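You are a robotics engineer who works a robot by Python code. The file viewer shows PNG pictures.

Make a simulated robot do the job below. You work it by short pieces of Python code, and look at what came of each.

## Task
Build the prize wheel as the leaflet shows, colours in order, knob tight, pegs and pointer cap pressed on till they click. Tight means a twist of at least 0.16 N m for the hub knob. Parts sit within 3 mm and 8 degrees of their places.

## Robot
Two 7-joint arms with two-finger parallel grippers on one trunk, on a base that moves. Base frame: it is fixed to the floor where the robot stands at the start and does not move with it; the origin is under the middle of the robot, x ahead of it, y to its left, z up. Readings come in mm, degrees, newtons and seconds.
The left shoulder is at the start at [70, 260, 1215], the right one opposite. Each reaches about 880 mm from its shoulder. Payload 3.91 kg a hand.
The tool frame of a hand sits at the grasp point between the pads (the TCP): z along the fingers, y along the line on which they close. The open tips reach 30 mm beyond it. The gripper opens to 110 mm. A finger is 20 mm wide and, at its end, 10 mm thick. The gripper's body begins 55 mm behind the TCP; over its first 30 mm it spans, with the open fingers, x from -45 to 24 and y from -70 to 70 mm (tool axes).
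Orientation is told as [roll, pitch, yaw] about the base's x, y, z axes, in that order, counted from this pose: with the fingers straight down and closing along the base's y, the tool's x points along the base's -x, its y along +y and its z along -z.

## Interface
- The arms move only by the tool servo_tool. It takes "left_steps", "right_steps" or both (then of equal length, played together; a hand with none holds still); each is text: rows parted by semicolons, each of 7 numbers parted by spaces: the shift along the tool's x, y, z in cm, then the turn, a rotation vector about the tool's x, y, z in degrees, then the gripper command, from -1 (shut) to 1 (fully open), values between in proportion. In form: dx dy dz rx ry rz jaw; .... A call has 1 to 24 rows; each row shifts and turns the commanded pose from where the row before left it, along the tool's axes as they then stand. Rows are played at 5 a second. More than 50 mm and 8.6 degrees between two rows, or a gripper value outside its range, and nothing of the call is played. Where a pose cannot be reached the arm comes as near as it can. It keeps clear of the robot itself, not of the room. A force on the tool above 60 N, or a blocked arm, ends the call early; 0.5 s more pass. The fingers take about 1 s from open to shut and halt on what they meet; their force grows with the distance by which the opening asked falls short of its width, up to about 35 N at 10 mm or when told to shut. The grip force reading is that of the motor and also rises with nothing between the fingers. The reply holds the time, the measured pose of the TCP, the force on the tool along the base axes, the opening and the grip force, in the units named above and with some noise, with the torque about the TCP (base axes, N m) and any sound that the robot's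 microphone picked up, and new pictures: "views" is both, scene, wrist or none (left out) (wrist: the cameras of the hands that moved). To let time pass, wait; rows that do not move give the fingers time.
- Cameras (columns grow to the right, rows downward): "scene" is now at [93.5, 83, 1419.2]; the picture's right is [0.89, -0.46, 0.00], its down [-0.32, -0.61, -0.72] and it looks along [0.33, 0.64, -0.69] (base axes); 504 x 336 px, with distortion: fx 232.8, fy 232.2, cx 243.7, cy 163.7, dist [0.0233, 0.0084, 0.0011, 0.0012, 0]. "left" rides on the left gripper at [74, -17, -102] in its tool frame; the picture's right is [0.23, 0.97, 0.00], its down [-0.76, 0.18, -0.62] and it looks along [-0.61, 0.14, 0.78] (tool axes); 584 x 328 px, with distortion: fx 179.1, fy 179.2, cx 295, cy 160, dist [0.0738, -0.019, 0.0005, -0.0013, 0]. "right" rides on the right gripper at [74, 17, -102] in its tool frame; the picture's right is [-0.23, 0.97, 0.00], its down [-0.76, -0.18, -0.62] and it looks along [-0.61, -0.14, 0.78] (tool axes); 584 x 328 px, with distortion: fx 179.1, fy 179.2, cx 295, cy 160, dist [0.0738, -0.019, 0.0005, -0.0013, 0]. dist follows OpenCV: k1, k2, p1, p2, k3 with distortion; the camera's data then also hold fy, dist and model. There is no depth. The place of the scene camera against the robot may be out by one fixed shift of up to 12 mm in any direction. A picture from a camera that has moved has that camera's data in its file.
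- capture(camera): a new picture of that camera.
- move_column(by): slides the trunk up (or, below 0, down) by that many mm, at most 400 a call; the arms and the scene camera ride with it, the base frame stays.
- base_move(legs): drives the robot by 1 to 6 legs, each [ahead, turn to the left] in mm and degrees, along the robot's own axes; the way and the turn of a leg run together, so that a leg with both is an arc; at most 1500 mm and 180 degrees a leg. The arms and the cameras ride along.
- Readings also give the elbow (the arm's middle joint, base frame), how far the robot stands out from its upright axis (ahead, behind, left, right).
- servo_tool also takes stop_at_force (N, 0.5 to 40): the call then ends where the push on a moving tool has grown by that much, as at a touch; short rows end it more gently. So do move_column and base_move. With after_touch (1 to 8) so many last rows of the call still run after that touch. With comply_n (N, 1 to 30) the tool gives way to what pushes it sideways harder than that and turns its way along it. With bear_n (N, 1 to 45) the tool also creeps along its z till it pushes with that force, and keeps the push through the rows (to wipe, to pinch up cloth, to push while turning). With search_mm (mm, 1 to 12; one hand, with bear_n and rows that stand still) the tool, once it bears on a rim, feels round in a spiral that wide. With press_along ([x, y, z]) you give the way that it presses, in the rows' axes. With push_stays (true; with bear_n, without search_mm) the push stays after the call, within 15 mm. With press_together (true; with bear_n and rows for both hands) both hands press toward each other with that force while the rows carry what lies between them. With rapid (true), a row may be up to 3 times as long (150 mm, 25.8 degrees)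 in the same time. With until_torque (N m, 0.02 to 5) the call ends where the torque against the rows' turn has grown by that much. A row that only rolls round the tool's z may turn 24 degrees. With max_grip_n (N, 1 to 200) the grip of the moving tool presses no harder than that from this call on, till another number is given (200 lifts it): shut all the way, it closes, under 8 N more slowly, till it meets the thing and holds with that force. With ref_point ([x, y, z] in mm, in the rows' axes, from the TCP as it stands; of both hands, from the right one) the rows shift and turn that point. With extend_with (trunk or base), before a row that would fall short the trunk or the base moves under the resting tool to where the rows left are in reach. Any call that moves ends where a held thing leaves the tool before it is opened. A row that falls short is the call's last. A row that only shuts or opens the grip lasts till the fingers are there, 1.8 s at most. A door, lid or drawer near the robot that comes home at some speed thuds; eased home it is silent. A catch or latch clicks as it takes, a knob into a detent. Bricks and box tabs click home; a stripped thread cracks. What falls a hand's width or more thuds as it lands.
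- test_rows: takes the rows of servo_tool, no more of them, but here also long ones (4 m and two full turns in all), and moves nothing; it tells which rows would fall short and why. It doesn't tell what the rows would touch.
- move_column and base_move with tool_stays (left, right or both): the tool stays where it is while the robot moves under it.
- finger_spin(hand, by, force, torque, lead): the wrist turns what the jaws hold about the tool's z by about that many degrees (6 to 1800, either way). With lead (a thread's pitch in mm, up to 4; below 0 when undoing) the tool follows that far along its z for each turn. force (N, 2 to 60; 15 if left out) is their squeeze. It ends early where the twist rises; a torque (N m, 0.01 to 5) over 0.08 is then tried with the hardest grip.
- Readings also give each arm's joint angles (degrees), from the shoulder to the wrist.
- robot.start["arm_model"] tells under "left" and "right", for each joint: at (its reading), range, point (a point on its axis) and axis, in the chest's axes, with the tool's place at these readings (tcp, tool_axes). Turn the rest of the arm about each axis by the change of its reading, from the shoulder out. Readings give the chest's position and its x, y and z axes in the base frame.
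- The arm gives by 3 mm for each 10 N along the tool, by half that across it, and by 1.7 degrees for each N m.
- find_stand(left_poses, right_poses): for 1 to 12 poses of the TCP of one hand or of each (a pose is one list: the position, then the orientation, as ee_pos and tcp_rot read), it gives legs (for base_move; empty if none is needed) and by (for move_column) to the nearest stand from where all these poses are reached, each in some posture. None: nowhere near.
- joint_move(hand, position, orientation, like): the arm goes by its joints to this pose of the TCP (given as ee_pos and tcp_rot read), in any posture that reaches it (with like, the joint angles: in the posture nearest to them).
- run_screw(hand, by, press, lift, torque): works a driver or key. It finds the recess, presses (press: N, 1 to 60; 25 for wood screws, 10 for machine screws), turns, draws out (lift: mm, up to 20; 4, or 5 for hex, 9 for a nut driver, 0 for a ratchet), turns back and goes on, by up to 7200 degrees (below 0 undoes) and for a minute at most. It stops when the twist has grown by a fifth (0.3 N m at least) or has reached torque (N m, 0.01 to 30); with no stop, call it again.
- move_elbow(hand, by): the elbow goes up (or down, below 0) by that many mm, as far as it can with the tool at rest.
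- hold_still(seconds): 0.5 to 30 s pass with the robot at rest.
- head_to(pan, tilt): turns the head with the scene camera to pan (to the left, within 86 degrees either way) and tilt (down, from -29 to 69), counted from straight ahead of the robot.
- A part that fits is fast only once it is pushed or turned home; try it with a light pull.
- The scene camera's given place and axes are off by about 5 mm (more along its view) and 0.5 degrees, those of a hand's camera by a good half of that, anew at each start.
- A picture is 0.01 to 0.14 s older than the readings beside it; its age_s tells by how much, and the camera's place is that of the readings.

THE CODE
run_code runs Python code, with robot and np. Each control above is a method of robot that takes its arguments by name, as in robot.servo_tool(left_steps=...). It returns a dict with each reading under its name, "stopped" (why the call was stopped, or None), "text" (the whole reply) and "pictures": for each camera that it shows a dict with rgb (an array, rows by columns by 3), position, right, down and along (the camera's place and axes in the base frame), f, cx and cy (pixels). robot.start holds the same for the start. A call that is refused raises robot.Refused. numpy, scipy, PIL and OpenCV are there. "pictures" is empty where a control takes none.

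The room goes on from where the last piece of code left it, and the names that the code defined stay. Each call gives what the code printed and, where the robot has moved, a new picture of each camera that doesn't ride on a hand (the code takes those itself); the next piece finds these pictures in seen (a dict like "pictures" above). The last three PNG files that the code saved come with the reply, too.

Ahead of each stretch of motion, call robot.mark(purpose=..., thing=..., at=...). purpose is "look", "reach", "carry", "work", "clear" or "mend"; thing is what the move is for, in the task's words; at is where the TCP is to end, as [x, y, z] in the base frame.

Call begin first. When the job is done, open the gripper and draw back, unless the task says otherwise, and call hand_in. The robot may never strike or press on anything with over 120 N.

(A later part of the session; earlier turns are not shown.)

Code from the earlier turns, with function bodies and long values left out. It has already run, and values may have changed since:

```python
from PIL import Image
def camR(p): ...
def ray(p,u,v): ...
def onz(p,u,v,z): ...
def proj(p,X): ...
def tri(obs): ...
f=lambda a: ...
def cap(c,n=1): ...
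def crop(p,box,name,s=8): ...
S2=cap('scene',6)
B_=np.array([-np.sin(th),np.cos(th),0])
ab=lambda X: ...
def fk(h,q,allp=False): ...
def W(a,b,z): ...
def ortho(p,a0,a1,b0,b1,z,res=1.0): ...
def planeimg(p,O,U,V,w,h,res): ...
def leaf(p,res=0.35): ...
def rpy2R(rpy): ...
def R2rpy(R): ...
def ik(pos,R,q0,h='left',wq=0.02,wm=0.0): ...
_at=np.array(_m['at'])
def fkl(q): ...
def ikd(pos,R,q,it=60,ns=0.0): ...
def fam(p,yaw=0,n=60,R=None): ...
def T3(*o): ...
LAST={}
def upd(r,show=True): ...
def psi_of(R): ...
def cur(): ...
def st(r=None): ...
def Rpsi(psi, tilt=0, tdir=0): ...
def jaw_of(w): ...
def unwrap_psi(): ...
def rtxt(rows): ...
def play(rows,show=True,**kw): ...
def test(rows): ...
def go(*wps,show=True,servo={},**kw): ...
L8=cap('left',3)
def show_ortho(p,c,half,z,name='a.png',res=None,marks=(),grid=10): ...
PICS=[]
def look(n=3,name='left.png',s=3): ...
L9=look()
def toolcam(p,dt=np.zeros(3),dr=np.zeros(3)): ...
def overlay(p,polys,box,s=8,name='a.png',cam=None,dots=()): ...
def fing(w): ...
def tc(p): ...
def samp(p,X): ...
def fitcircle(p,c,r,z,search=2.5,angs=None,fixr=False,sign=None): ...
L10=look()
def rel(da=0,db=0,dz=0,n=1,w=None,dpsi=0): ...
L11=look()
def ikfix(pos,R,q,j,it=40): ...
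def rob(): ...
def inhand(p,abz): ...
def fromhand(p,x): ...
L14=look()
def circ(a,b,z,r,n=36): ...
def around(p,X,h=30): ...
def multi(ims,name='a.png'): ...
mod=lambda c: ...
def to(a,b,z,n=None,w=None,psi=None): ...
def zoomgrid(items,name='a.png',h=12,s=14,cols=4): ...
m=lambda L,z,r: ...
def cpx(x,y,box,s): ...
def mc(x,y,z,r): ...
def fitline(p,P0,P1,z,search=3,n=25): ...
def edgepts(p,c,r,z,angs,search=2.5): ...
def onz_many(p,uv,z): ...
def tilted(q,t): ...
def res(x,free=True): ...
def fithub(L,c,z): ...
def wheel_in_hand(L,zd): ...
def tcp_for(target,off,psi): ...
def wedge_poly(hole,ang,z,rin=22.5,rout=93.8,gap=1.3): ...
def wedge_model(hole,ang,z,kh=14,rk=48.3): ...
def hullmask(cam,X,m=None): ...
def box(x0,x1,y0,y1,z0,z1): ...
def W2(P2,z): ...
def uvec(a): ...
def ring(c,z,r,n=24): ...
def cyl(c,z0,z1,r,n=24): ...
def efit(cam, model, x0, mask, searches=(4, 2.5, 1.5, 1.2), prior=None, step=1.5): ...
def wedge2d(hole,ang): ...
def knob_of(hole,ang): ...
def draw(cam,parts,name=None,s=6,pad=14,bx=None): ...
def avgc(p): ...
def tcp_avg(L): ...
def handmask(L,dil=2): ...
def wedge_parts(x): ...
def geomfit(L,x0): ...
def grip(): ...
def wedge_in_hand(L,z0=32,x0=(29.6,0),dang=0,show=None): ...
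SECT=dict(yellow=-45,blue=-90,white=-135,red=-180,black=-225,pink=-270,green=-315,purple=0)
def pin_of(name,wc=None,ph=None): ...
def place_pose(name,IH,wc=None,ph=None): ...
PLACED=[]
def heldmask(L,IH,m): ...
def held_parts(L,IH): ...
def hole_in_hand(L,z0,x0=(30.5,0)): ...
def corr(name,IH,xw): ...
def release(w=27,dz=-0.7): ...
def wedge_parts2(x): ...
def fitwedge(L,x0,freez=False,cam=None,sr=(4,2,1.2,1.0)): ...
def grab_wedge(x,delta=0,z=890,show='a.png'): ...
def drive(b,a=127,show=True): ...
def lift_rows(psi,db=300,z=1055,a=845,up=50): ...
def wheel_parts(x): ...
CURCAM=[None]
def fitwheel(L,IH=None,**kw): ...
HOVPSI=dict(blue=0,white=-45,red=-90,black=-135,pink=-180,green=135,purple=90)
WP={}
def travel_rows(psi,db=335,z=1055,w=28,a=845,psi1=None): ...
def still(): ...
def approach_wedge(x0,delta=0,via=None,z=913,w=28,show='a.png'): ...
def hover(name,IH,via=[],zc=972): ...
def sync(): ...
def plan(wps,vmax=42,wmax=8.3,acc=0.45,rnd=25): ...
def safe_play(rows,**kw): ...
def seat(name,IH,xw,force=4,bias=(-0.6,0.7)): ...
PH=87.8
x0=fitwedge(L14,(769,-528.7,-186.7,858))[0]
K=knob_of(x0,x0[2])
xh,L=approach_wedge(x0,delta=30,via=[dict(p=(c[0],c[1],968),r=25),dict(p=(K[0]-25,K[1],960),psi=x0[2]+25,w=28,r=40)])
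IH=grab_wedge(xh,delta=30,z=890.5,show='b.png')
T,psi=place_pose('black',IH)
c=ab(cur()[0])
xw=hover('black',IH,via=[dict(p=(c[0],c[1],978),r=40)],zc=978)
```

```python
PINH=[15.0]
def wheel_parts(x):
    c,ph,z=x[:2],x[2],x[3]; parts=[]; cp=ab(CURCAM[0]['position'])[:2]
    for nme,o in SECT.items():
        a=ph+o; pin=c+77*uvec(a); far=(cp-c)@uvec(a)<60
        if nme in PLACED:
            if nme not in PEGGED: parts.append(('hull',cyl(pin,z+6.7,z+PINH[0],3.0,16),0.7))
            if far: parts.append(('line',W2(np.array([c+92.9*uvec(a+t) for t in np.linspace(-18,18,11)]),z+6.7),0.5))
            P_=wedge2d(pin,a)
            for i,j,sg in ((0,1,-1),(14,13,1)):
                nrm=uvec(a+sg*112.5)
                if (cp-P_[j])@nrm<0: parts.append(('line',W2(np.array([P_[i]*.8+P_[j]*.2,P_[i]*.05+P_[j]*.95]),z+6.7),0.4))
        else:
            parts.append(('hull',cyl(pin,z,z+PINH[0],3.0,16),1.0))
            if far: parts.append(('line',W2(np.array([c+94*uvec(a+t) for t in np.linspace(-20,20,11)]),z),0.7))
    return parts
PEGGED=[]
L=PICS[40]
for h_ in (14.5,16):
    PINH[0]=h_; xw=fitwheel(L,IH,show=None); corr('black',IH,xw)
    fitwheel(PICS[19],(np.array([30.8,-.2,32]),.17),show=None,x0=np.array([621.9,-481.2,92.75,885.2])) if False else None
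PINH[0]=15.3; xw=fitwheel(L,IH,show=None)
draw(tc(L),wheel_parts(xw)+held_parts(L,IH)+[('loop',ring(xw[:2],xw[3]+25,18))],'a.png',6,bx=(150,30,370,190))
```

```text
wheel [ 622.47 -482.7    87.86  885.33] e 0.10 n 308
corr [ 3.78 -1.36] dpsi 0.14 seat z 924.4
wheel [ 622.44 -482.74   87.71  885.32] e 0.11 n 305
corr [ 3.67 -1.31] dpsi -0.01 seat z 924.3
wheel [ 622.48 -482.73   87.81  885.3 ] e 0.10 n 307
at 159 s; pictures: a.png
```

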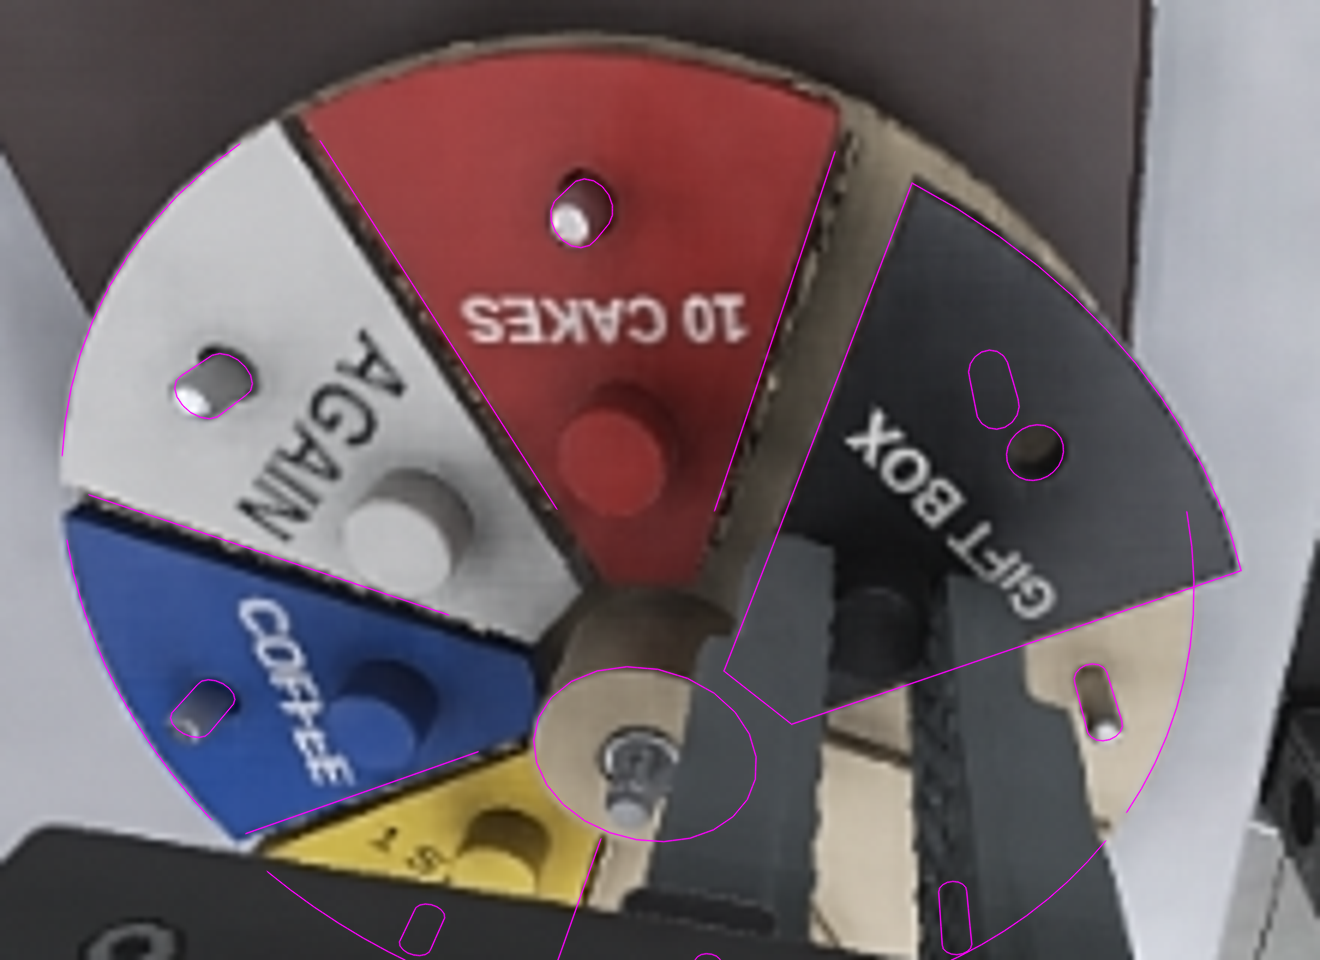

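```python
IH=(np.array([28.25,15.5,32.3]),-32.1)
def tb(name,k=0.9): return k*uvec(PH+SECT[name]+90)
xw=seat('black',IH,xw,bias=tb('black')+np.array([-0.4,0.4]))
```

```text
corr [ 3.96 -1.33] dpsi 0.01 seat z 924.3
t 160.7 abz [ 590.23 -512.56  925.6 ] psi -105.0 rp [-0.1, 0.2] F [-0.5, -0.8, 1.1] M [-0.03, -0.05, 0.01] w 13.7 gf 34.6
   q [84.7, 65.8, -118.2, 105.8, -58.4, -10.7, -66.8] elb [ 716.6  -359.98 1318.3 ] base [ 126.65 -105.4  1348.4 ] hd -91.1 stopped: stopped in row 7 (left hand): the force on the tool changed by as much as was asked; the commanded pose now lies on the row's line, as far along as the tool got
    ["left joints allow a turn about the tool's z of: [110.0, -240.0]", 'stops so far: 1', "stopped in row 7 (left hand): the force on the tool changed by as much as was asked; the commanded pose now lies on the row's line, as far along as the tool got"]
asked [ 4.17 -1.59] got [ 5.88 -2.08]
pic 41 cam-in-tool [  75.35  -16.65 -102.91]
wheel [ 623.16 -482.23   88.44  885.15] e 0.09 n 281
corr [-0.91  0.87] dpsi 0.54 seat z 924.2
above seat by 1.4
at 161 s; pictures: scene, a.png
```

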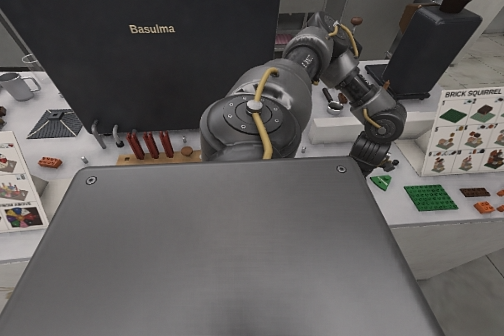

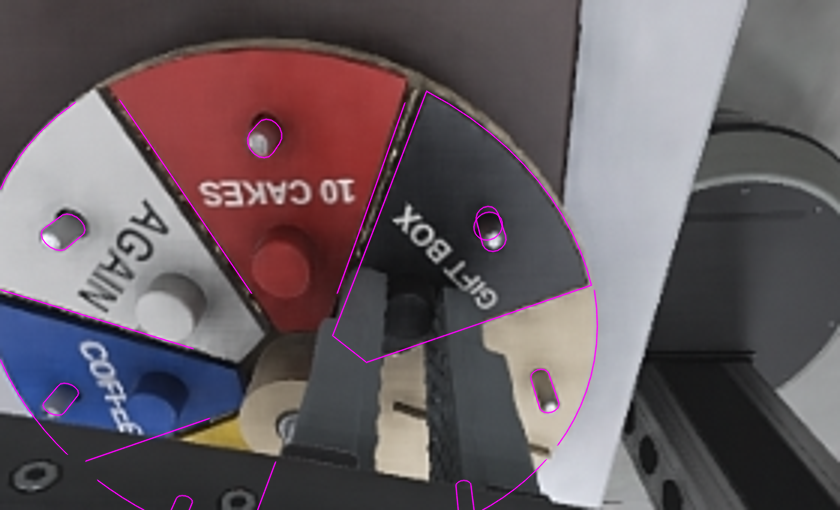

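```python
PLACED.append('black'); WC=np.array([622.7,-482.4]); PH=88.4; ZD=885.0
robot.mark(purpose="clear",thing="black wedge",at=list(W(590,-512,975)))
release(w=24,dz=-1.2)
K=knob_of(WP['pink'],WP['pink'][2])
robot.mark(purpose="reach",thing="pink wedge",at=list(W(K[0],K[1],890)))
safe_play(travel_rows(40,a=840))
L=look(name='left.png',s=2)
drive(K[1]+70+275); sync()
xh,L=approach_wedge(WP['pink']+np.array([2,1,0,0]),delta=-60,via=[dict(p=(K[0]+2,K[1]-5,965),psi=30,r=30)])
```

```text
t 166.1 abz [ 839.43 -509.31 1053.2 ] psi 40.1 rp [-0.2, 0.1] F [0.5, 0.2, 0.4] M [0.02, -0.03, -0.04] w 26.9 gf 0.0
   q [100.0, 76.9, -112.1, 63.7, -80.0, 7.4, 27.9] elb [ 747.37 -295.81 1357.3 ] base [ 126.73 -105.13 1349.  ] hd -91.1 stopped: None
    ["left joints allow a turn about the tool's z of: [200.0, -140.0]", 'stops so far: 1']
pic 42 cam-in-tool [  72.81  -16.35 -101.92]
drive -1225 1.7 -> a about 127
t 172.5 abz [ 850.74  747.85 1053.8 ] psi 41.9 rp [-0.2, 0.1] F [-0.2, 0.3, 0.6] M [0.0, 0.03, 0.0] w 26.9 gf 0.1
   q [100.0, 76.9, -112.0, 63.8, -80.1, 7.4, 27.9] elb [ 750.35  960.44 1358.6 ] base [ 125.35 1131.57 1349.3 ] hd -89.0 stopped: None
    ['stops so far: 1']
sync [-0.97  1.25 -0.89]
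t 174.0 abz [836.58 777.05 913.3 ] psi 27.4 rp [-0.3, 0.1] F [0.7, 0.2, -0.5] M [0.02, 0.02, -0.01] w 26.9 gf 0.0
   q [77.2, 75.2, -115.2, 66.3, -54.1, 11.2, 21.8] elb [ 746.64  952.15 1307.3 ] base [ 125.43 1131.84 1348.9 ] hd -89.0 stopped: None
    ["left joints allow a turn about the tool's z of: [200.0, -150.0]", 'stops so far: 1']
pic 43 cam-in-tool [  73.32  -17.9  -101.68]
wedge [839.34 805.3   87.55 858.  ] e 0.09 n 87 knob [838.08 775.73]
at 174 s; pictures: scene, left.png, a.png
```

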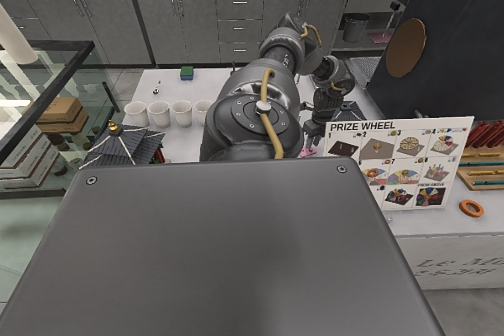

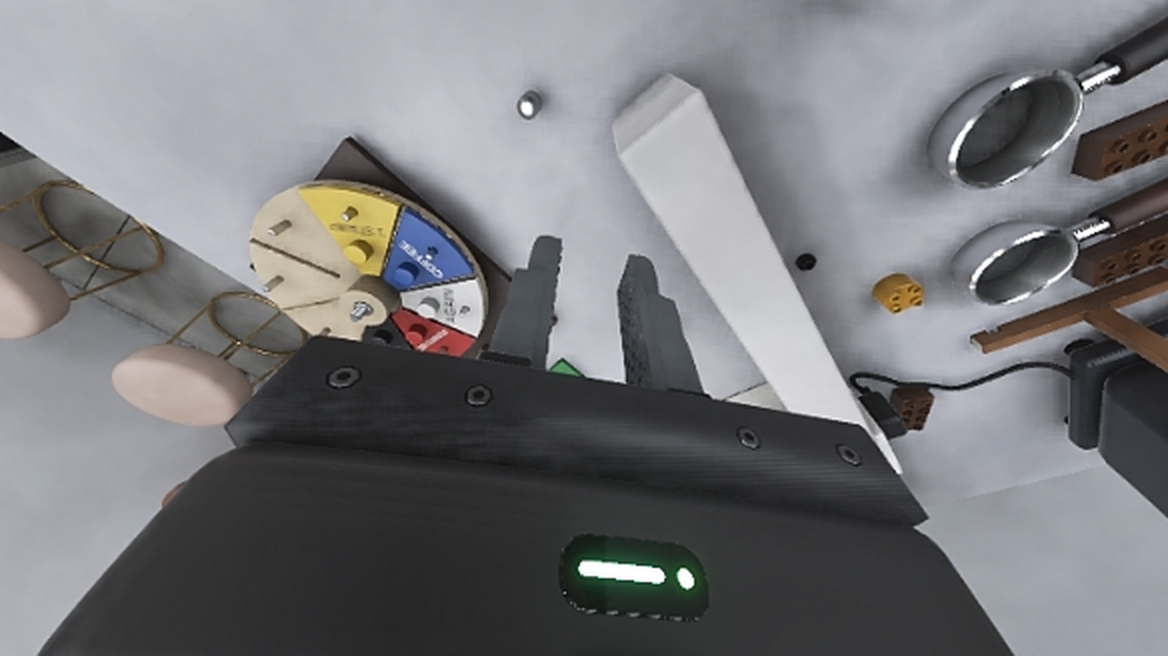

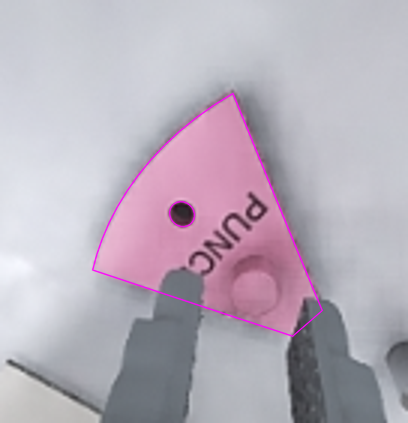

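```python
IH=grab_wedge(xh,delta=-60,z=890.5,show='b.png')
assert 12<LAST['left_grip_width']<16
T,psi=place_pose('pink',IH)
robot.mark(purpose="carry",thing="pink wedge",at=list(W(T[0],T[1],924)))
safe_play(lift_rows(100,db=335,a=838))
drive(-145); sync()
```

```text
t 175.3 abz [838.91 776.18 889.1 ] psi 27.3 rp [0.1, -0.3] F [-0.2, -0.5, 0.6] M [-0.03, -0.02, -0.03] w 14.4 gf 35.1
   q [72.6, 73.2, -115.2, 63.1, -49.3, 13.2, 22.3] elb [ 741.65  947.16 1295.1 ] base [ 125.49 1131.53 1348.9 ] hd -89.0 stopped: None
    ["left joints allow a turn about the tool's z of: [200.0, -160.0]", 'stops so far: 1']
pic 44 cam-in-tool [  74.76  -17.49 -103.22]
in hand: hole [ 14.18 -26.05  31.13] dang 59.90 e 0.10 n 76
(array([ 14.18, -26.04,  31.13]), np.float64(3.7080175260973807))
t 178.1 abz [ 839.86  727.02 1056.4 ] psi 100.5 rp [0.3, -0.2] F [-0.1, 0.8, -0.2] M [-0.01, -0.01, -0.03] w 14.4 gf 35.2
   q [103.1, 73.6, -116.7, 63.6, -78.8, 9.2, 89.4] elb [ 742.77  937.23 1361.5 ] base [ 125.33 1133.04 1344.1 ] hd -89.0 stopped: None
    ["left joints allow a turn about the tool's z of: [260.0, -80.0]", 'stops so far: 1']
drive 1278 -1.96 -> a about 127
t 184.6 abz [ 841.63 -614.25 1055.1 ] psi 99.2 rp [0.3, 0.0] F [0.0, 0.2, 0.1] M [0.02, 0.02, -0.02] w 14.4 gf 34.9
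   q [103.0, 73.6, -116.7, 63.4, -78.8, 9.3, 89.3] elb [ 750.93 -398.49 1358.9 ] base [ 135.74 -194.86 1344.4 ] hd -90.0 stopped: None
    ['stops so far: 1']
sync [-0.18 -1.25 -0.41]
at 185 s; pictures: scene, b.png
```

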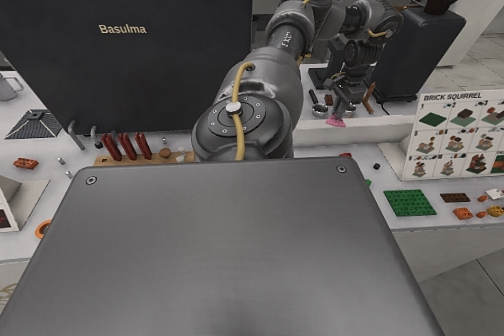

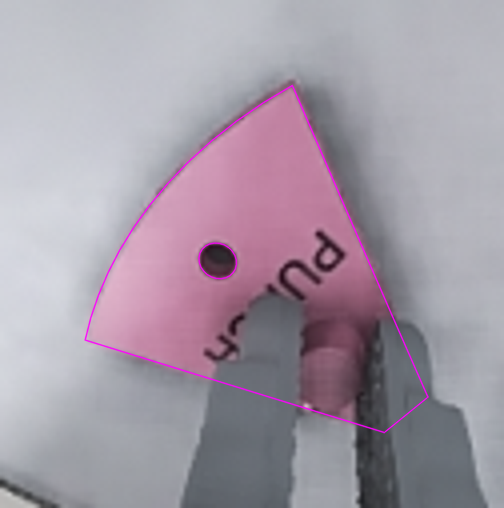

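```python
LG=look(name=None); show_ortho(avgc(LG),(745,-720),130,858,'b.png',res=0.35,grid=20)
xw=hover('pink',IH,via=[dict(p=(660,-520,985),psi=112,r=50)],zc=972)
```

```text
pic 45 cam-in-tool [  73.2   -17.33 -102.66]
t 187.2 abz [ 576.94 -476.55  944.3 ] psi 118.6 rp [0.1, -0.1] F [-0.5, -0.6, 0.3] M [0.02, -0.03, 0.03] w 14.4 gf 35.2
   q [84.4, 76.8, -121.1, 130.3, -61.4, -23.8, 166.5] elb [ 759.53 -372.4  1320.5 ] base [ 135.86 -191.81 1345.6 ] hd -90.0 stopped: None
    ["left joints allow a turn about the tool's z of: [330.0, 0.0]", 'stops so far: 1']
pic 46 cam-in-tool [  75.17  -18.27 -103.36]
hole now (array([ 14.09, -25.96,  31.13]), np.float64(3.723366228557671)) cmd [ 575.39 -480.28]
wheel [ 623.37 -482.43   88.49  885.48] e 0.11 n 202
corr [-0.88 -3.83] dpsi -0.02 seat z 923.3
at 187 s; pictures: scene, b.png, a.png
```

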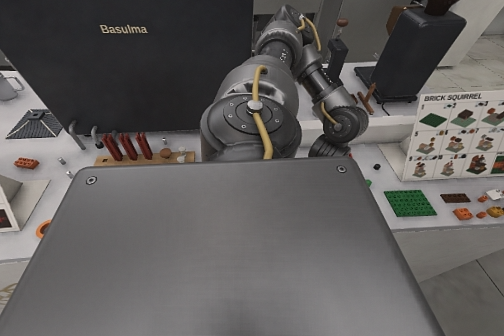

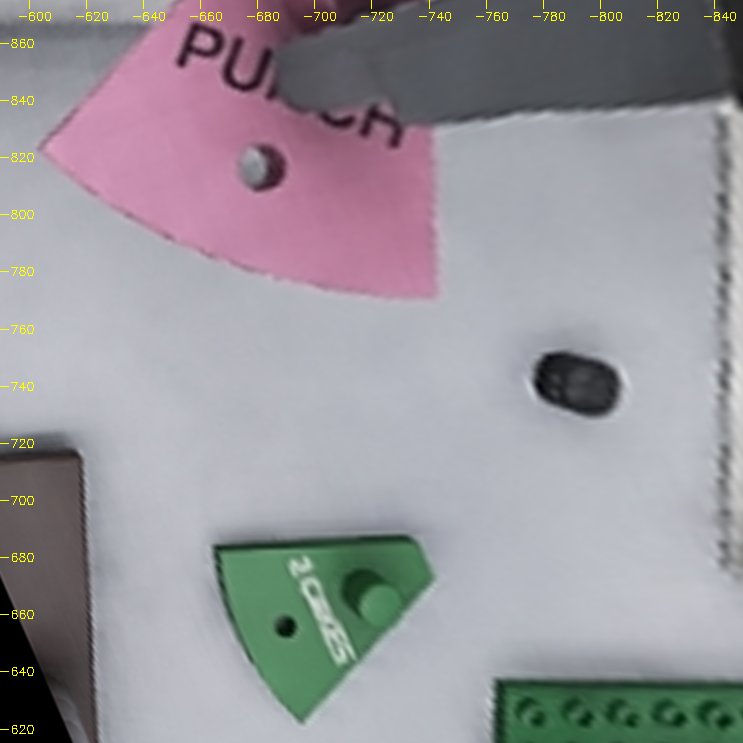

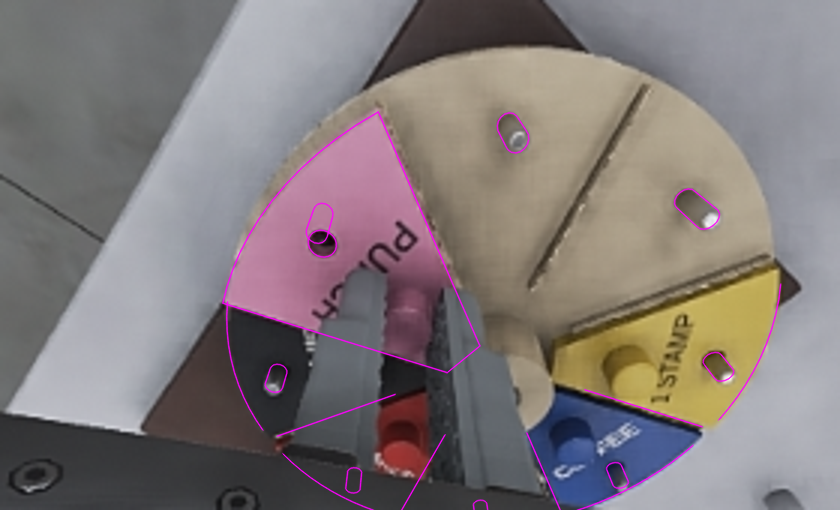

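```python
xw=seat('pink',IH,xw,bias=tb('pink',0.5)+np.array([-0.8,0.6]))
```

```text
corr [-0.88 -3.83] dpsi -0.02 seat z 923.3
t 189.1 abz [ 573.14 -482.02  926.7 ] psi 118.5 rp [0.0, -0.1] F [0.1, -0.2, -0.3] M [0.01, 0.0, 0.01] w 14.4 gf 35.0
   q [81.6, 74.8, -121.0, 127.5, -58.4, -24.6, 164.9] elb [ 755.73 -386.02 1312.4 ] base [ 136.31 -192.01 1345.5 ] hd -90.0 stopped: stopped in row 7 (left hand): the force on the tool changed by as much as was asked; the commanded pose now lies on the row's line, as far along as the tool got
    ["left joints allow a turn about the tool's z of: [330.0, 0.0]", 'stops so far: 1', "stopped in row 7 (left hand): the force on the tool changed by as much as was asked; the commanded pose now lies on the row's line, as far along as the tool got"]
asked [-1.7  -3.73] got [-3.8  -5.47]
pic 47 cam-in-tool [  72.67  -16.15 -104.03]
Traceback (most recent call last):
  File "code53", line 29, in fitwheel
    x,e,n=efit(cam,wheel_parts,x0,m,searches=sr,prior=[0,0,0,0.3 if freez else 100])
          ~~~~^^^^^^^^^^^^^^^^^^^^^^^^^^^^^^^^^^^^^^^^^^^^^^^^^^^^^^^^^^^^^^^^^^^^^^
  File "code48", line 44, in efit
    s=least_squares(fn,x,loss='cauchy',f_scale=0.4); x=s.x
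  File "code48", line 42, in fn
    r_=((pts(x_,TT)-e)*nn).sum(1)*wt
         ~~~^^^^^^^
  File "code48", line 33, in pts
    X=np.vstack([p_[1] for p_ in model(x)]); return proj(cam,X[I0]*(1-t[:,None])+X[I1]*t[:,None])
                                                             ~^^^^
IndexError: index 319 is out of bounds for axis 0 with size 319
at 189 s; pictures: scene
```

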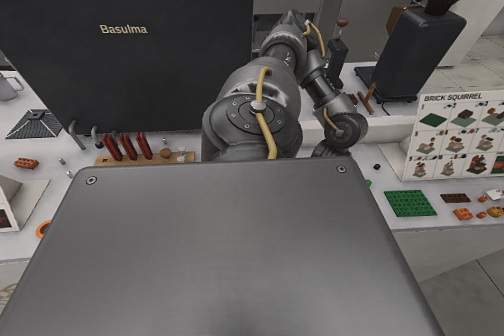

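```python
def wheel_parts(x):
    c,ph,z=x[:2],x[2],x[3]; parts=[]; cp=ab(CURCAM[0]['position'])[:2]
    for nme,o in SECT.items():
        a=ph+o; pin=c+77*uvec(a); a0=PH+o; far=(cp-WC)@uvec(a0)<60
        if nme in PLACED:
            if nme not in PEGGED: parts.append(('hull',cyl(pin,z+6.7,z+PINH[0],3.0,16),0.7))
            if far: parts.append(('line',W2(np.array([c+92.9*uvec(a+t) for t in np.linspace(-18,18,11)]),z+6.7),0.5))
            P_=wedge2d(pin,a)
            for i,j,sg in ((0,1,-1),(14,13,1)):
                if (cp-WC)@uvec(a0+sg*112.5)<-2: parts.append(('line',W2(np.array([P_[i]*.8+P_[j]*.2,P_[i]*.05+P_[j]*.95]),z+6.7),0.4))
        else:
            parts.append(('hull',cyl(pin,z,z+PINH[0],3.0,16),1.0))
            if far: parts.append(('line',W2(np.array([c+94*uvec(a+t) for t in np.linspace(-20,20,11)]),z),0.7))
    return parts
L=PICS[47]; x2=fitwheel(L,IH,x0=xw,show=None); corr('pink',IH,x2); print(hole_in_hand(L,IH[0][2],IH[0]))
multi([draw(tc(L),wheel_parts(x2)+held_parts(L,IH),None,5,bx=(215,45,365,185)),overlay(L,[],(215,45,365,185),5,None)])
```

```text
wheel [ 620.95 -481.32   90.85  883.8 ] e 0.11 n 243
corr [0.45 0.79] dpsi 2.45 seat z 921.6
(array([ 14.39, -25.92,  31.13]), np.float64(3.8116118460410853))
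at 189 s; pictures: a.png
```

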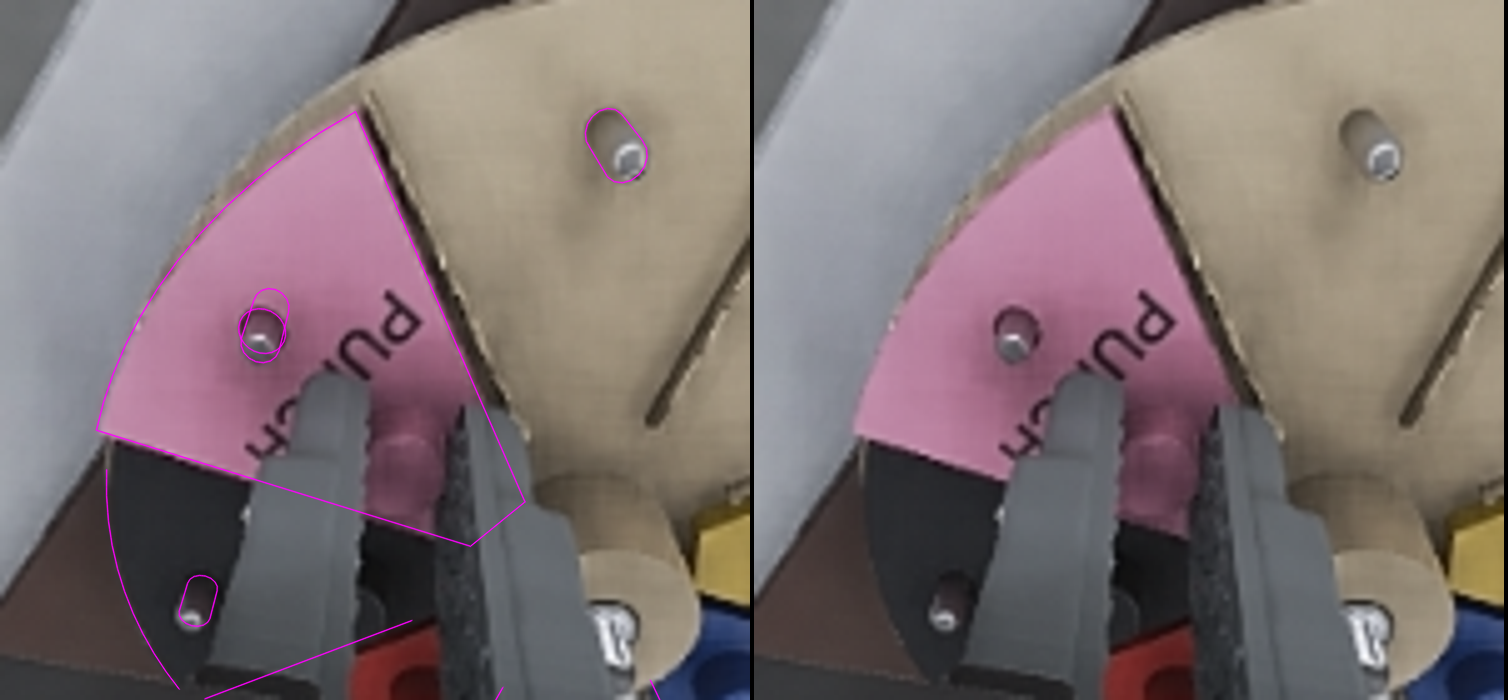

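```python
def reseat(name,IH,xw,force=4):
    d,dp,zs=corr(name,IH,xw); z=ab(cur()[0])[2]; p0=ab(cur()[0])
    r=play(rel(d[0],d[1],0.5,1,dpsi=dp)+rel(0,0,-(z+0.5-zs+2.5),4),stop_at_force=force); print('asked',d,'got',(ab(cur()[0])-p0)[:2])
    L=look(name=None); x2=fitwheel(L,IH,x0=xw,show=None); draw(tc(L),wheel_parts(x2)+held_parts(L,IH),'a.png',3,bx=(160,30,440,200)); d,dp,zs=corr(name,IH,x2)
    print('above seat by %.1f'%(ab(cur()[0])[2]-zs)); return x2
xw=reseat('pink',IH,x2)
```

```text
corr [0.45 0.79] dpsi 2.45 seat z 921.6
t 190.7 abz [ 575.45 -481.64  923.4 ] psi 120.6 rp [0.0, 0.0] F [-0.4, 0.2, 1.7] M [0.0, 0.05, 0.0] w 14.4 gf 34.6
   q [80.7, 74.8, -120.9, 126.9, -57.6, -24.8, 166.2] elb [ 755.41 -385.06 1309.3 ] base [ 136.03 -191.71 1345.5 ] hd -90.0 stopped: stopped in row 5 (left hand): the force on the tool changed by as much as was asked; the commanded pose now lies on the row's line, as far along as the tool got
    ["left joints allow a turn about the tool's z of: [340.0, 0.0]", 'stops so far: 1', "stopped in row 5 (left hand): the force on the tool changed by as much as was asked; the commanded pose now lies on the row's line, as far along as the tool got"]
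asked [0.45 0.79] got [2.31 0.38]
pic 48 cam-in-tool [  73.58  -17.26 -102.3 ]
wheel [ 622.68 -482.37   90.94  884.74] e 0.14 n 242
corr [-0.13 -0.71] dpsi 0.44 seat z 922.6
above seat by 0.8
at 191 s; pictures: scene, a.png
```

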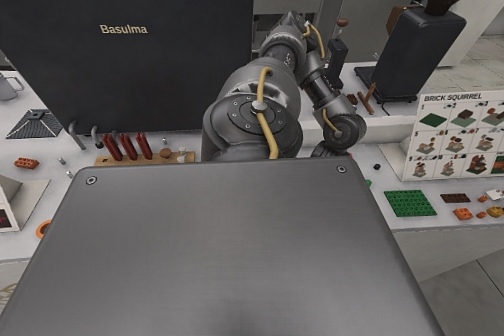

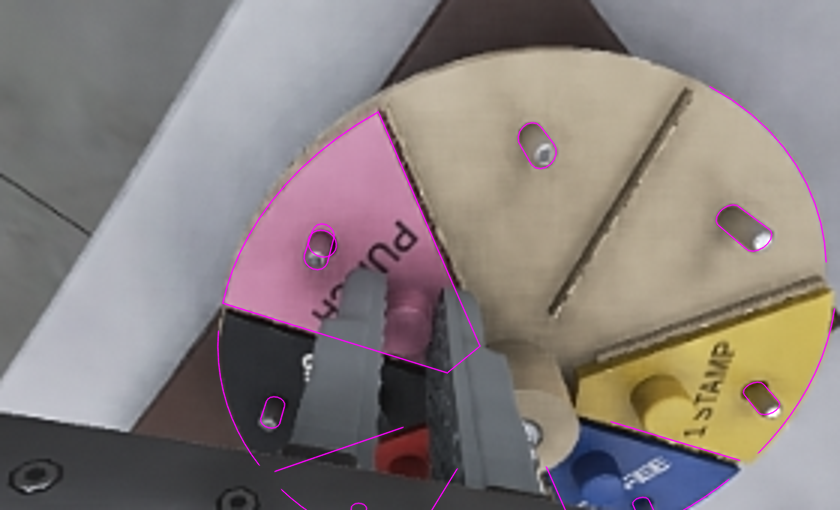

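```python
PLACED.append('pink'); WC=np.array([622.6,-482.3]); PH=90.9; ZD=884.9
robot.mark(purpose="clear",thing="pink wedge",at=list(W(575,-482,972)))
release(w=22,dz=-0.8)
x0=fitwedge(LG,(656,-690,113,858),sr=(6,3))[0]; print(x0); K=knob_of(x0,x0[2])
robot.mark(purpose="reach",thing="green wedge",at=list(W(K[0],K[1],890)))
c=ab(cur()[0])
xh,L=approach_wedge(x0,delta=-25,via=[dict(p=(c[0],c[1],975),r=25),dict(p=(K[0],K[1]+10,975),psi=x0[2]-25,w=28,r=35)])
```

```text
[ 655.78 -689.85  115.19  858.  ]
t 194.1 abz [ 667.62 -718.96  913.  ] psi 90.1 rp [0.1, 0.3] F [1.0, 0.1, -1.2] M [-0.01, -0.01, -0.01] w 28.3 gf 0.2
   q [82.4, 51.8, -116.8, 67.3, -58.0, 7.6, 108.9] elb [ 675.75 -512.36 1300.9 ] base [ 135.15 -191.98 1347.4 ] hd -90.0 stopped: None
    ["left joints allow a turn about the tool's z of: [290.0, -70.0]", 'stops so far: 1']
pic 49 cam-in-tool [  73.8   -17.42 -103.55]
wedge [ 655.43 -690.14  115.35  858.  ] e 0.09 n 117 knob [ 668.1 -716.9]
at 194 s; pictures: scene, a.png
```

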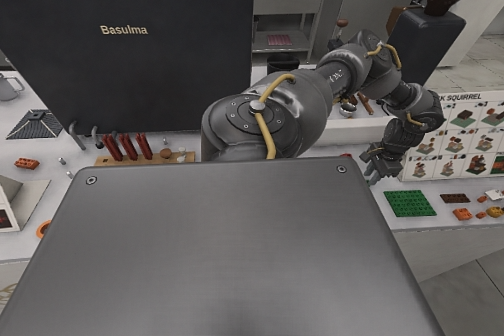

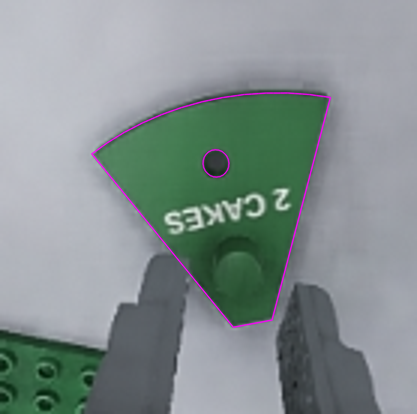

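```python
IH=grab_wedge(xh,delta=-25,z=890.5,show=None)
assert 12<LAST['left_grip_width']<16
T,psi=place_pose('green',IH)
robot.mark(purpose="carry",thing="green wedge",at=list(W(T[0],T[1],924)))
c=ab(cur()[0])
xw=hover('green',IH,via=[dict(p=(c[0],c[1],980),r=30)],zc=978)
```

```text
t 195.4 abz [ 666.74 -714.75  892.1 ] psi 90.1 rp [0.1, -0.4] F [-0.8, 0.3, 0.5] M [0.02, 0.0, 0.03] w 14.3 gf 34.7
   q [79.3, 51.5, -116.3, 66.2, -55.1, 6.9, 108.7] elb [ 674.15 -511.77 1283.5 ] base [ 135.28 -192.02 1347.4 ] hd -90.0 stopped: None
    ["left joints allow a turn about the tool's z of: [290.0, -70.0]", 'stops so far: 1']
pic 50 cam-in-tool [  74.82  -17.44 -102.86]
in hand: hole [ 25.07 -12.68  33.41] dang 24.58 e 0.11 n 76
(array([ 25.08, -12.58,  33.41]), np.float64(3.850169935491495))
t 198.0 abz [ 586.78 -449.2   944.6 ] psi 111.3 rp [0.1, -0.1] F [-0.3, -0.4, 0.1] M [-0.01, 0.02, 0.01] w 14.3 gf 35.1
   q [80.3, 82.0, -118.5, 132.4, -60.9, -25.9, 155.5] elb [ 766.89 -339.22 1319.4 ] base [ 137.57 -193.02 1347.  ] hd -90.0 stopped: None
    ["left joints allow a turn about the tool's z of: [320.0, -10.0]", 'stops so far: 1']
pic 51 cam-in-tool [  74.56  -16.92 -101.76]
hole now (array([ 25.1 , -12.6 ,  33.41]), np.float64(3.7746372477728927)) cmd [ 588.23 -447.46]
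wheel [ 621.36 -483.35   90.87  885.36] e 0.17 n 209
corr [0.24 0.7 ] dpsi -0.02 seat z 925.5
at 198 s; pictures: scene, a.png
```

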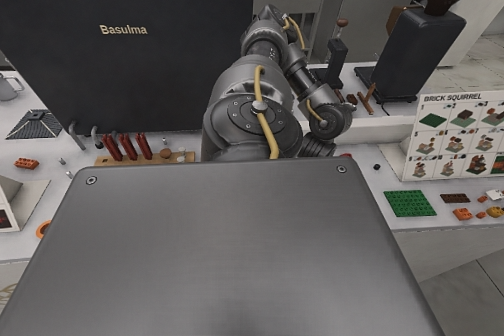

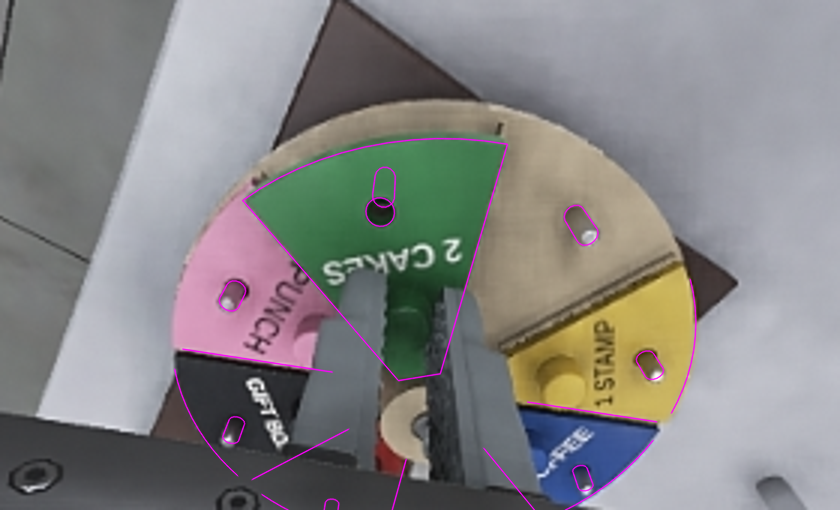

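```python
def seat(name,IH,xw,force=4,bias=(-0.3,0.9),gain=0.85):
    d,dp,zs=corr(name,IH,xw); z=ab(cur()[0])[2]; depth=z-2-zs+2.5; d=d*gain+np.array(bias); p0=ab(cur()[0])[:2]-xw[:2]
    r=play(rel(d[0],d[1],-2,1,dpsi=dp)+rel(0,0,-depth,6),stop_at_force=force)
    L=look(name=None); x2=fitwheel(L,IH,x0=xw,show=None); draw(tc(L),wheel_parts(x2)+held_parts(L,IH),'a.png',3,bx=(160,30,440,200)); print('asked',d,'got',ab(cur()[0])[:2]-x2[:2]-p0); d,dp,zs=corr(name,IH,x2)
    print('above seat by %.1f'%(ab(cur()[0])[2]-zs)); return x2
xw=seat('green',IH,xw)
```

```text
corr [0.24 0.7 ] dpsi -0.02 seat z 925.5
t 200.0 abz [ 588.07 -446.18  925.8 ] psi 111.3 rp [0.1, -0.1] F [0.8, 0.4, 0.2] M [0.02, 0.08, -0.01] w 14.3 gf 34.6
   q [77.1, 80.9, -119.3, 130.0, -56.6, -27.3, 152.7] elb [ 762.03 -346.09 1311.8 ] base [ 134.91 -192.57 1346.1 ] hd -90.0 stopped: stopped in row 7 (left hand): the force on the tool changed by as much as was asked; the commanded pose now lies on the row's line, as far along as the tool got
    ["left joints allow a turn about the tool's z of: [320.0, -20.0]", 'stops so far: 1', "stopped in row 7 (left hand): the force on the tool changed by as much as was asked; the commanded pose now lies on the row's line, as far along as the tool got"]
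pic 52 cam-in-tool [  73.72  -17.1  -104.06]
wheel [ 621.98 -482.13   90.75  884.83] e 0.11 n 158
asked [-0.1  1.5] got [0.67 1.79]
corr [-0.36 -1.02] dpsi -0.14 seat z 924.9
above seat by 0.9
at 200 s; pictures: scene, a.png
```

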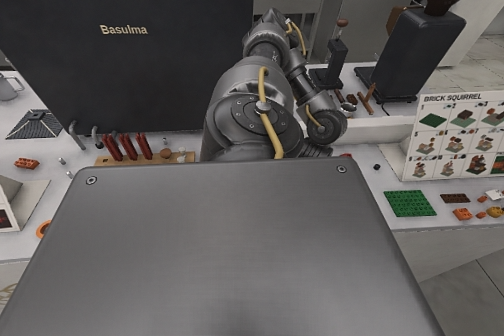

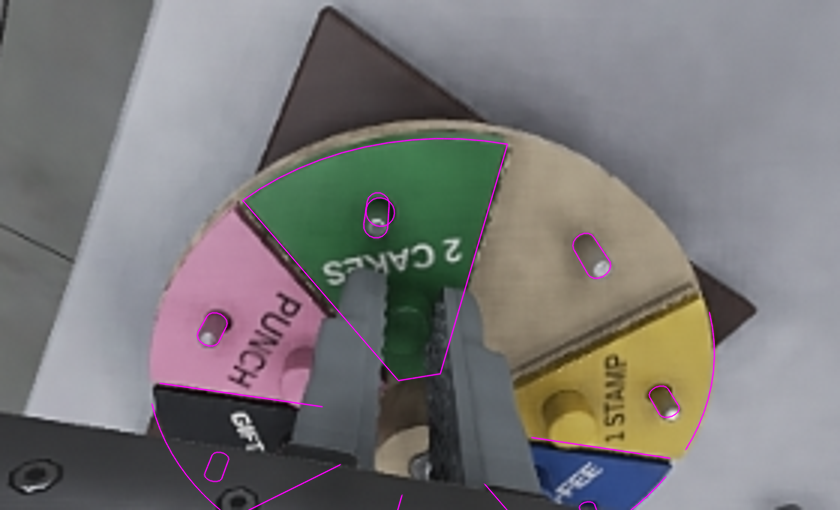

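```python
PLACED.append('green'); WC=np.array([622.3,-482.3]); PH=90.8; ZD=884.9
print('col base',ab(onz(avgc(L9),f(390),f(392),850)),ab(onz(avgc(L10),f(230),f(470),850)),ab(onz(avgc(L11),f(205),f(500),850)))
print('foot corner',ab(onz(avgc(L8),f(958),f(432),853)))
# leaflet's top left corner in the hand pictures of the pink pick
for pid in (43,44): print(proj(avgc(PICS[pid]),W(724,824,1122)))
Sx=seen['scene']
def armpts(q=None):
    q=np.array(LAST['left_joint angles']) if q is None else q
    T,Ro,pts,ax=fkl(q); Rch=np.array(LAST['chest axes']).T; o=np.array(LAST['chest position'])
    return o+Rch@T,Rch@Ro,o+pts@Rch.T,ax@Rch.T
def cylw(c,ax,r,h0,h1):
    ax=ax/np.linalg.norm(ax); u=np.cross(ax,[0.3,0.5,0.8]);u/=np.linalg.norm(u);v=np.cross(ax,u); t=np.linspace(0,2*np.pi,25)
    return [c+h*ax+r*(np.outer(np.cos(t),u)+np.outer(np.sin(t),v)) for h in (h0,h1)]
T_,Ro,pts,ax=fkl(_at); o=np.array([0.2,1.2,1215.])
pl=cylw(pts[5]+o,ax[5],50,-55,55)+cylw(pts[4]+o+ax[4]*((pts[5]-pts[4])@ax[4]),ax[4],55,-55,55)+cylw(T_+o,Ro[:,2],60,-135,-85)
overlay(S2,pl,(345,20,490,230),5,'a.png')
```

```text
col base [676.1  973.77 850.  ] [674.36 974.83 850.  ] [673.36 974.2  850.  ]
foot corner [748.23 819.17 853.  ]
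[[ 7.72e+09 -1.19e+10]]
[[-1702514.36  2838635.18]]
at 200 s; pictures: a.png
```

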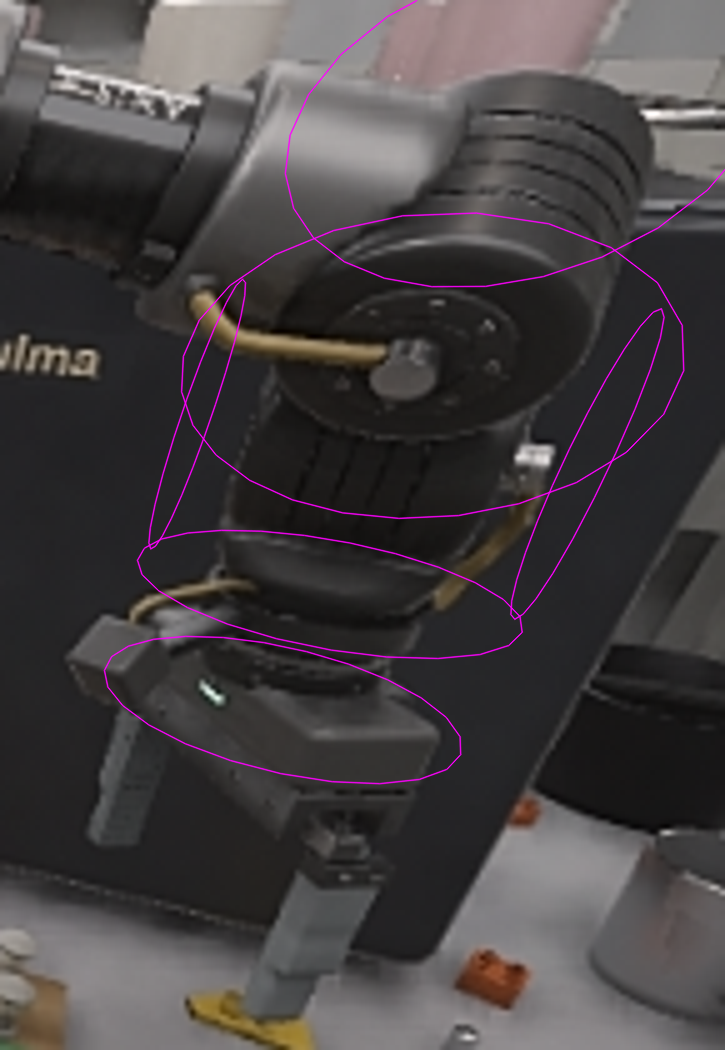

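```python
robot.mark(purpose="clear",thing="green wedge",at=list(W(588,-446,975)))
release(w=23,dz=-0.8)
x0=WP['purple']+np.array([2,1,0,0]); K=knob_of(x0,x0[2])
robot.mark(purpose="reach",thing="purple wedge",at=list(W(K[0],K[1],890)))
safe_play(travel_rows(76,a=835))
L=look(name='left.png',s=2)
drive(1262); sync()
```

```text
t 203.1 abz [ 843.32 -596.08 1056.  ] psi 75.9 rp [-0.2, -0.1] F [0.1, -0.2, 0.0] M [-0.02, 0.0, 0.05] w 27.2 gf 0.0
   q [97.7, 77.0, -107.1, 65.5, -82.0, 5.7, 64.8] elb [ 757.13 -379.15 1353.8 ] base [ 135.36 -192.55 1346.2 ] hd -90.0 stopped: None
    ["left joints allow a turn about the tool's z of: [240.0, -100.0]", 'stops so far: 1']
pic 53 cam-in-tool [  73.13  -17.83 -104.37]
drive -1455 0.87 -> a about 127
t 210.2 abz [ 842.46  869.09 1056.8 ] psi 76.7 rp [0.0, -0.1] F [-0.8, 0.2, -0.1] M [-0.04, 0.0, 0.03] w 27.2 gf 0.0
   q [97.7, 77.0, -107.1, 65.6, -82.0, 5.6, 64.9] elb [ 753.13 1086.09 1351.5 ] base [ 131.18 1264.44 1346.7 ] hd -89.3 stopped: None
    ['stops so far: 1']
sync [0.47 0.4  2.23]
at 210 s; pictures: scene, left.png
```

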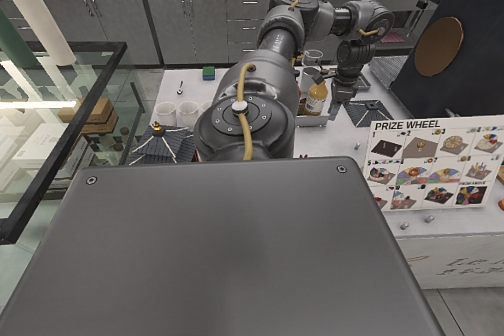

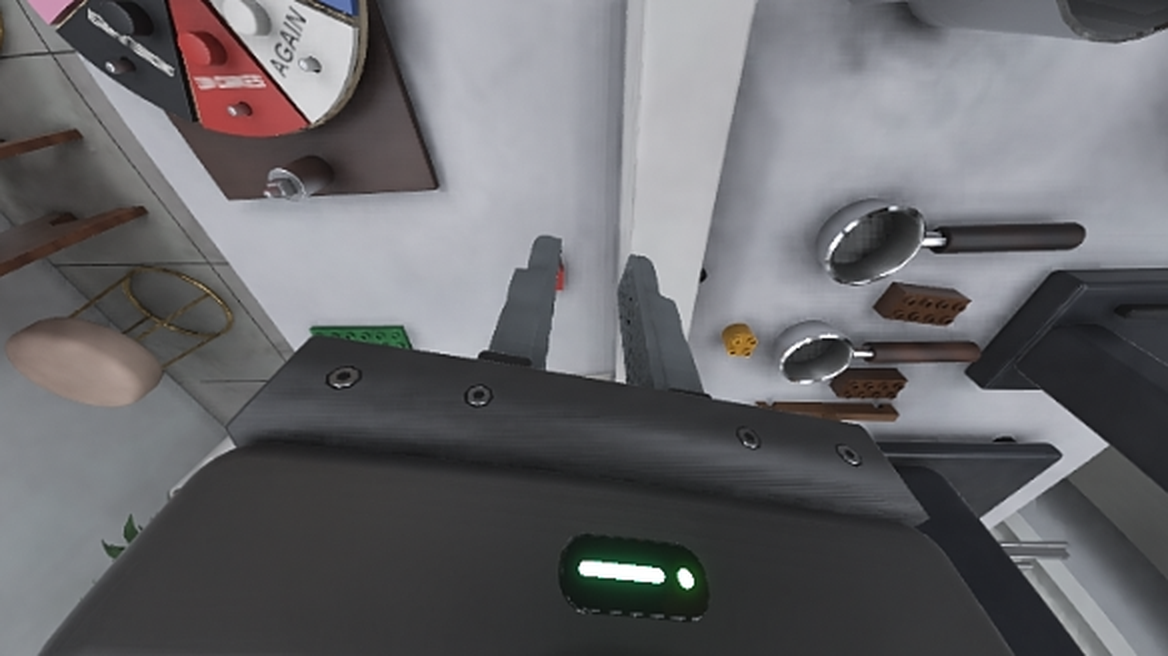

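```python
S8=cap('scene',6)
c4=[(373,120),(504,112),(504,205),(364,213)]
Image.fromarray(planeimg(S8,W(728,828,1125),-B_,(W(575,828,852)-W(728,828,1125))/313,430,313,0.36)).save('b.png')
L=look(name='left.png',s=2)
x0=fitwedge(L,x0,sr=(6,3))[0]; print(x0,knob_of(x0,x0[2]))
```

```text
pic 54 cam-in-tool [  73.76  -17.08 -103.54]
[721.24 922.39 112.63 858.  ] [732.63 895.07]
at 210 s; pictures: b.png, left.png
```

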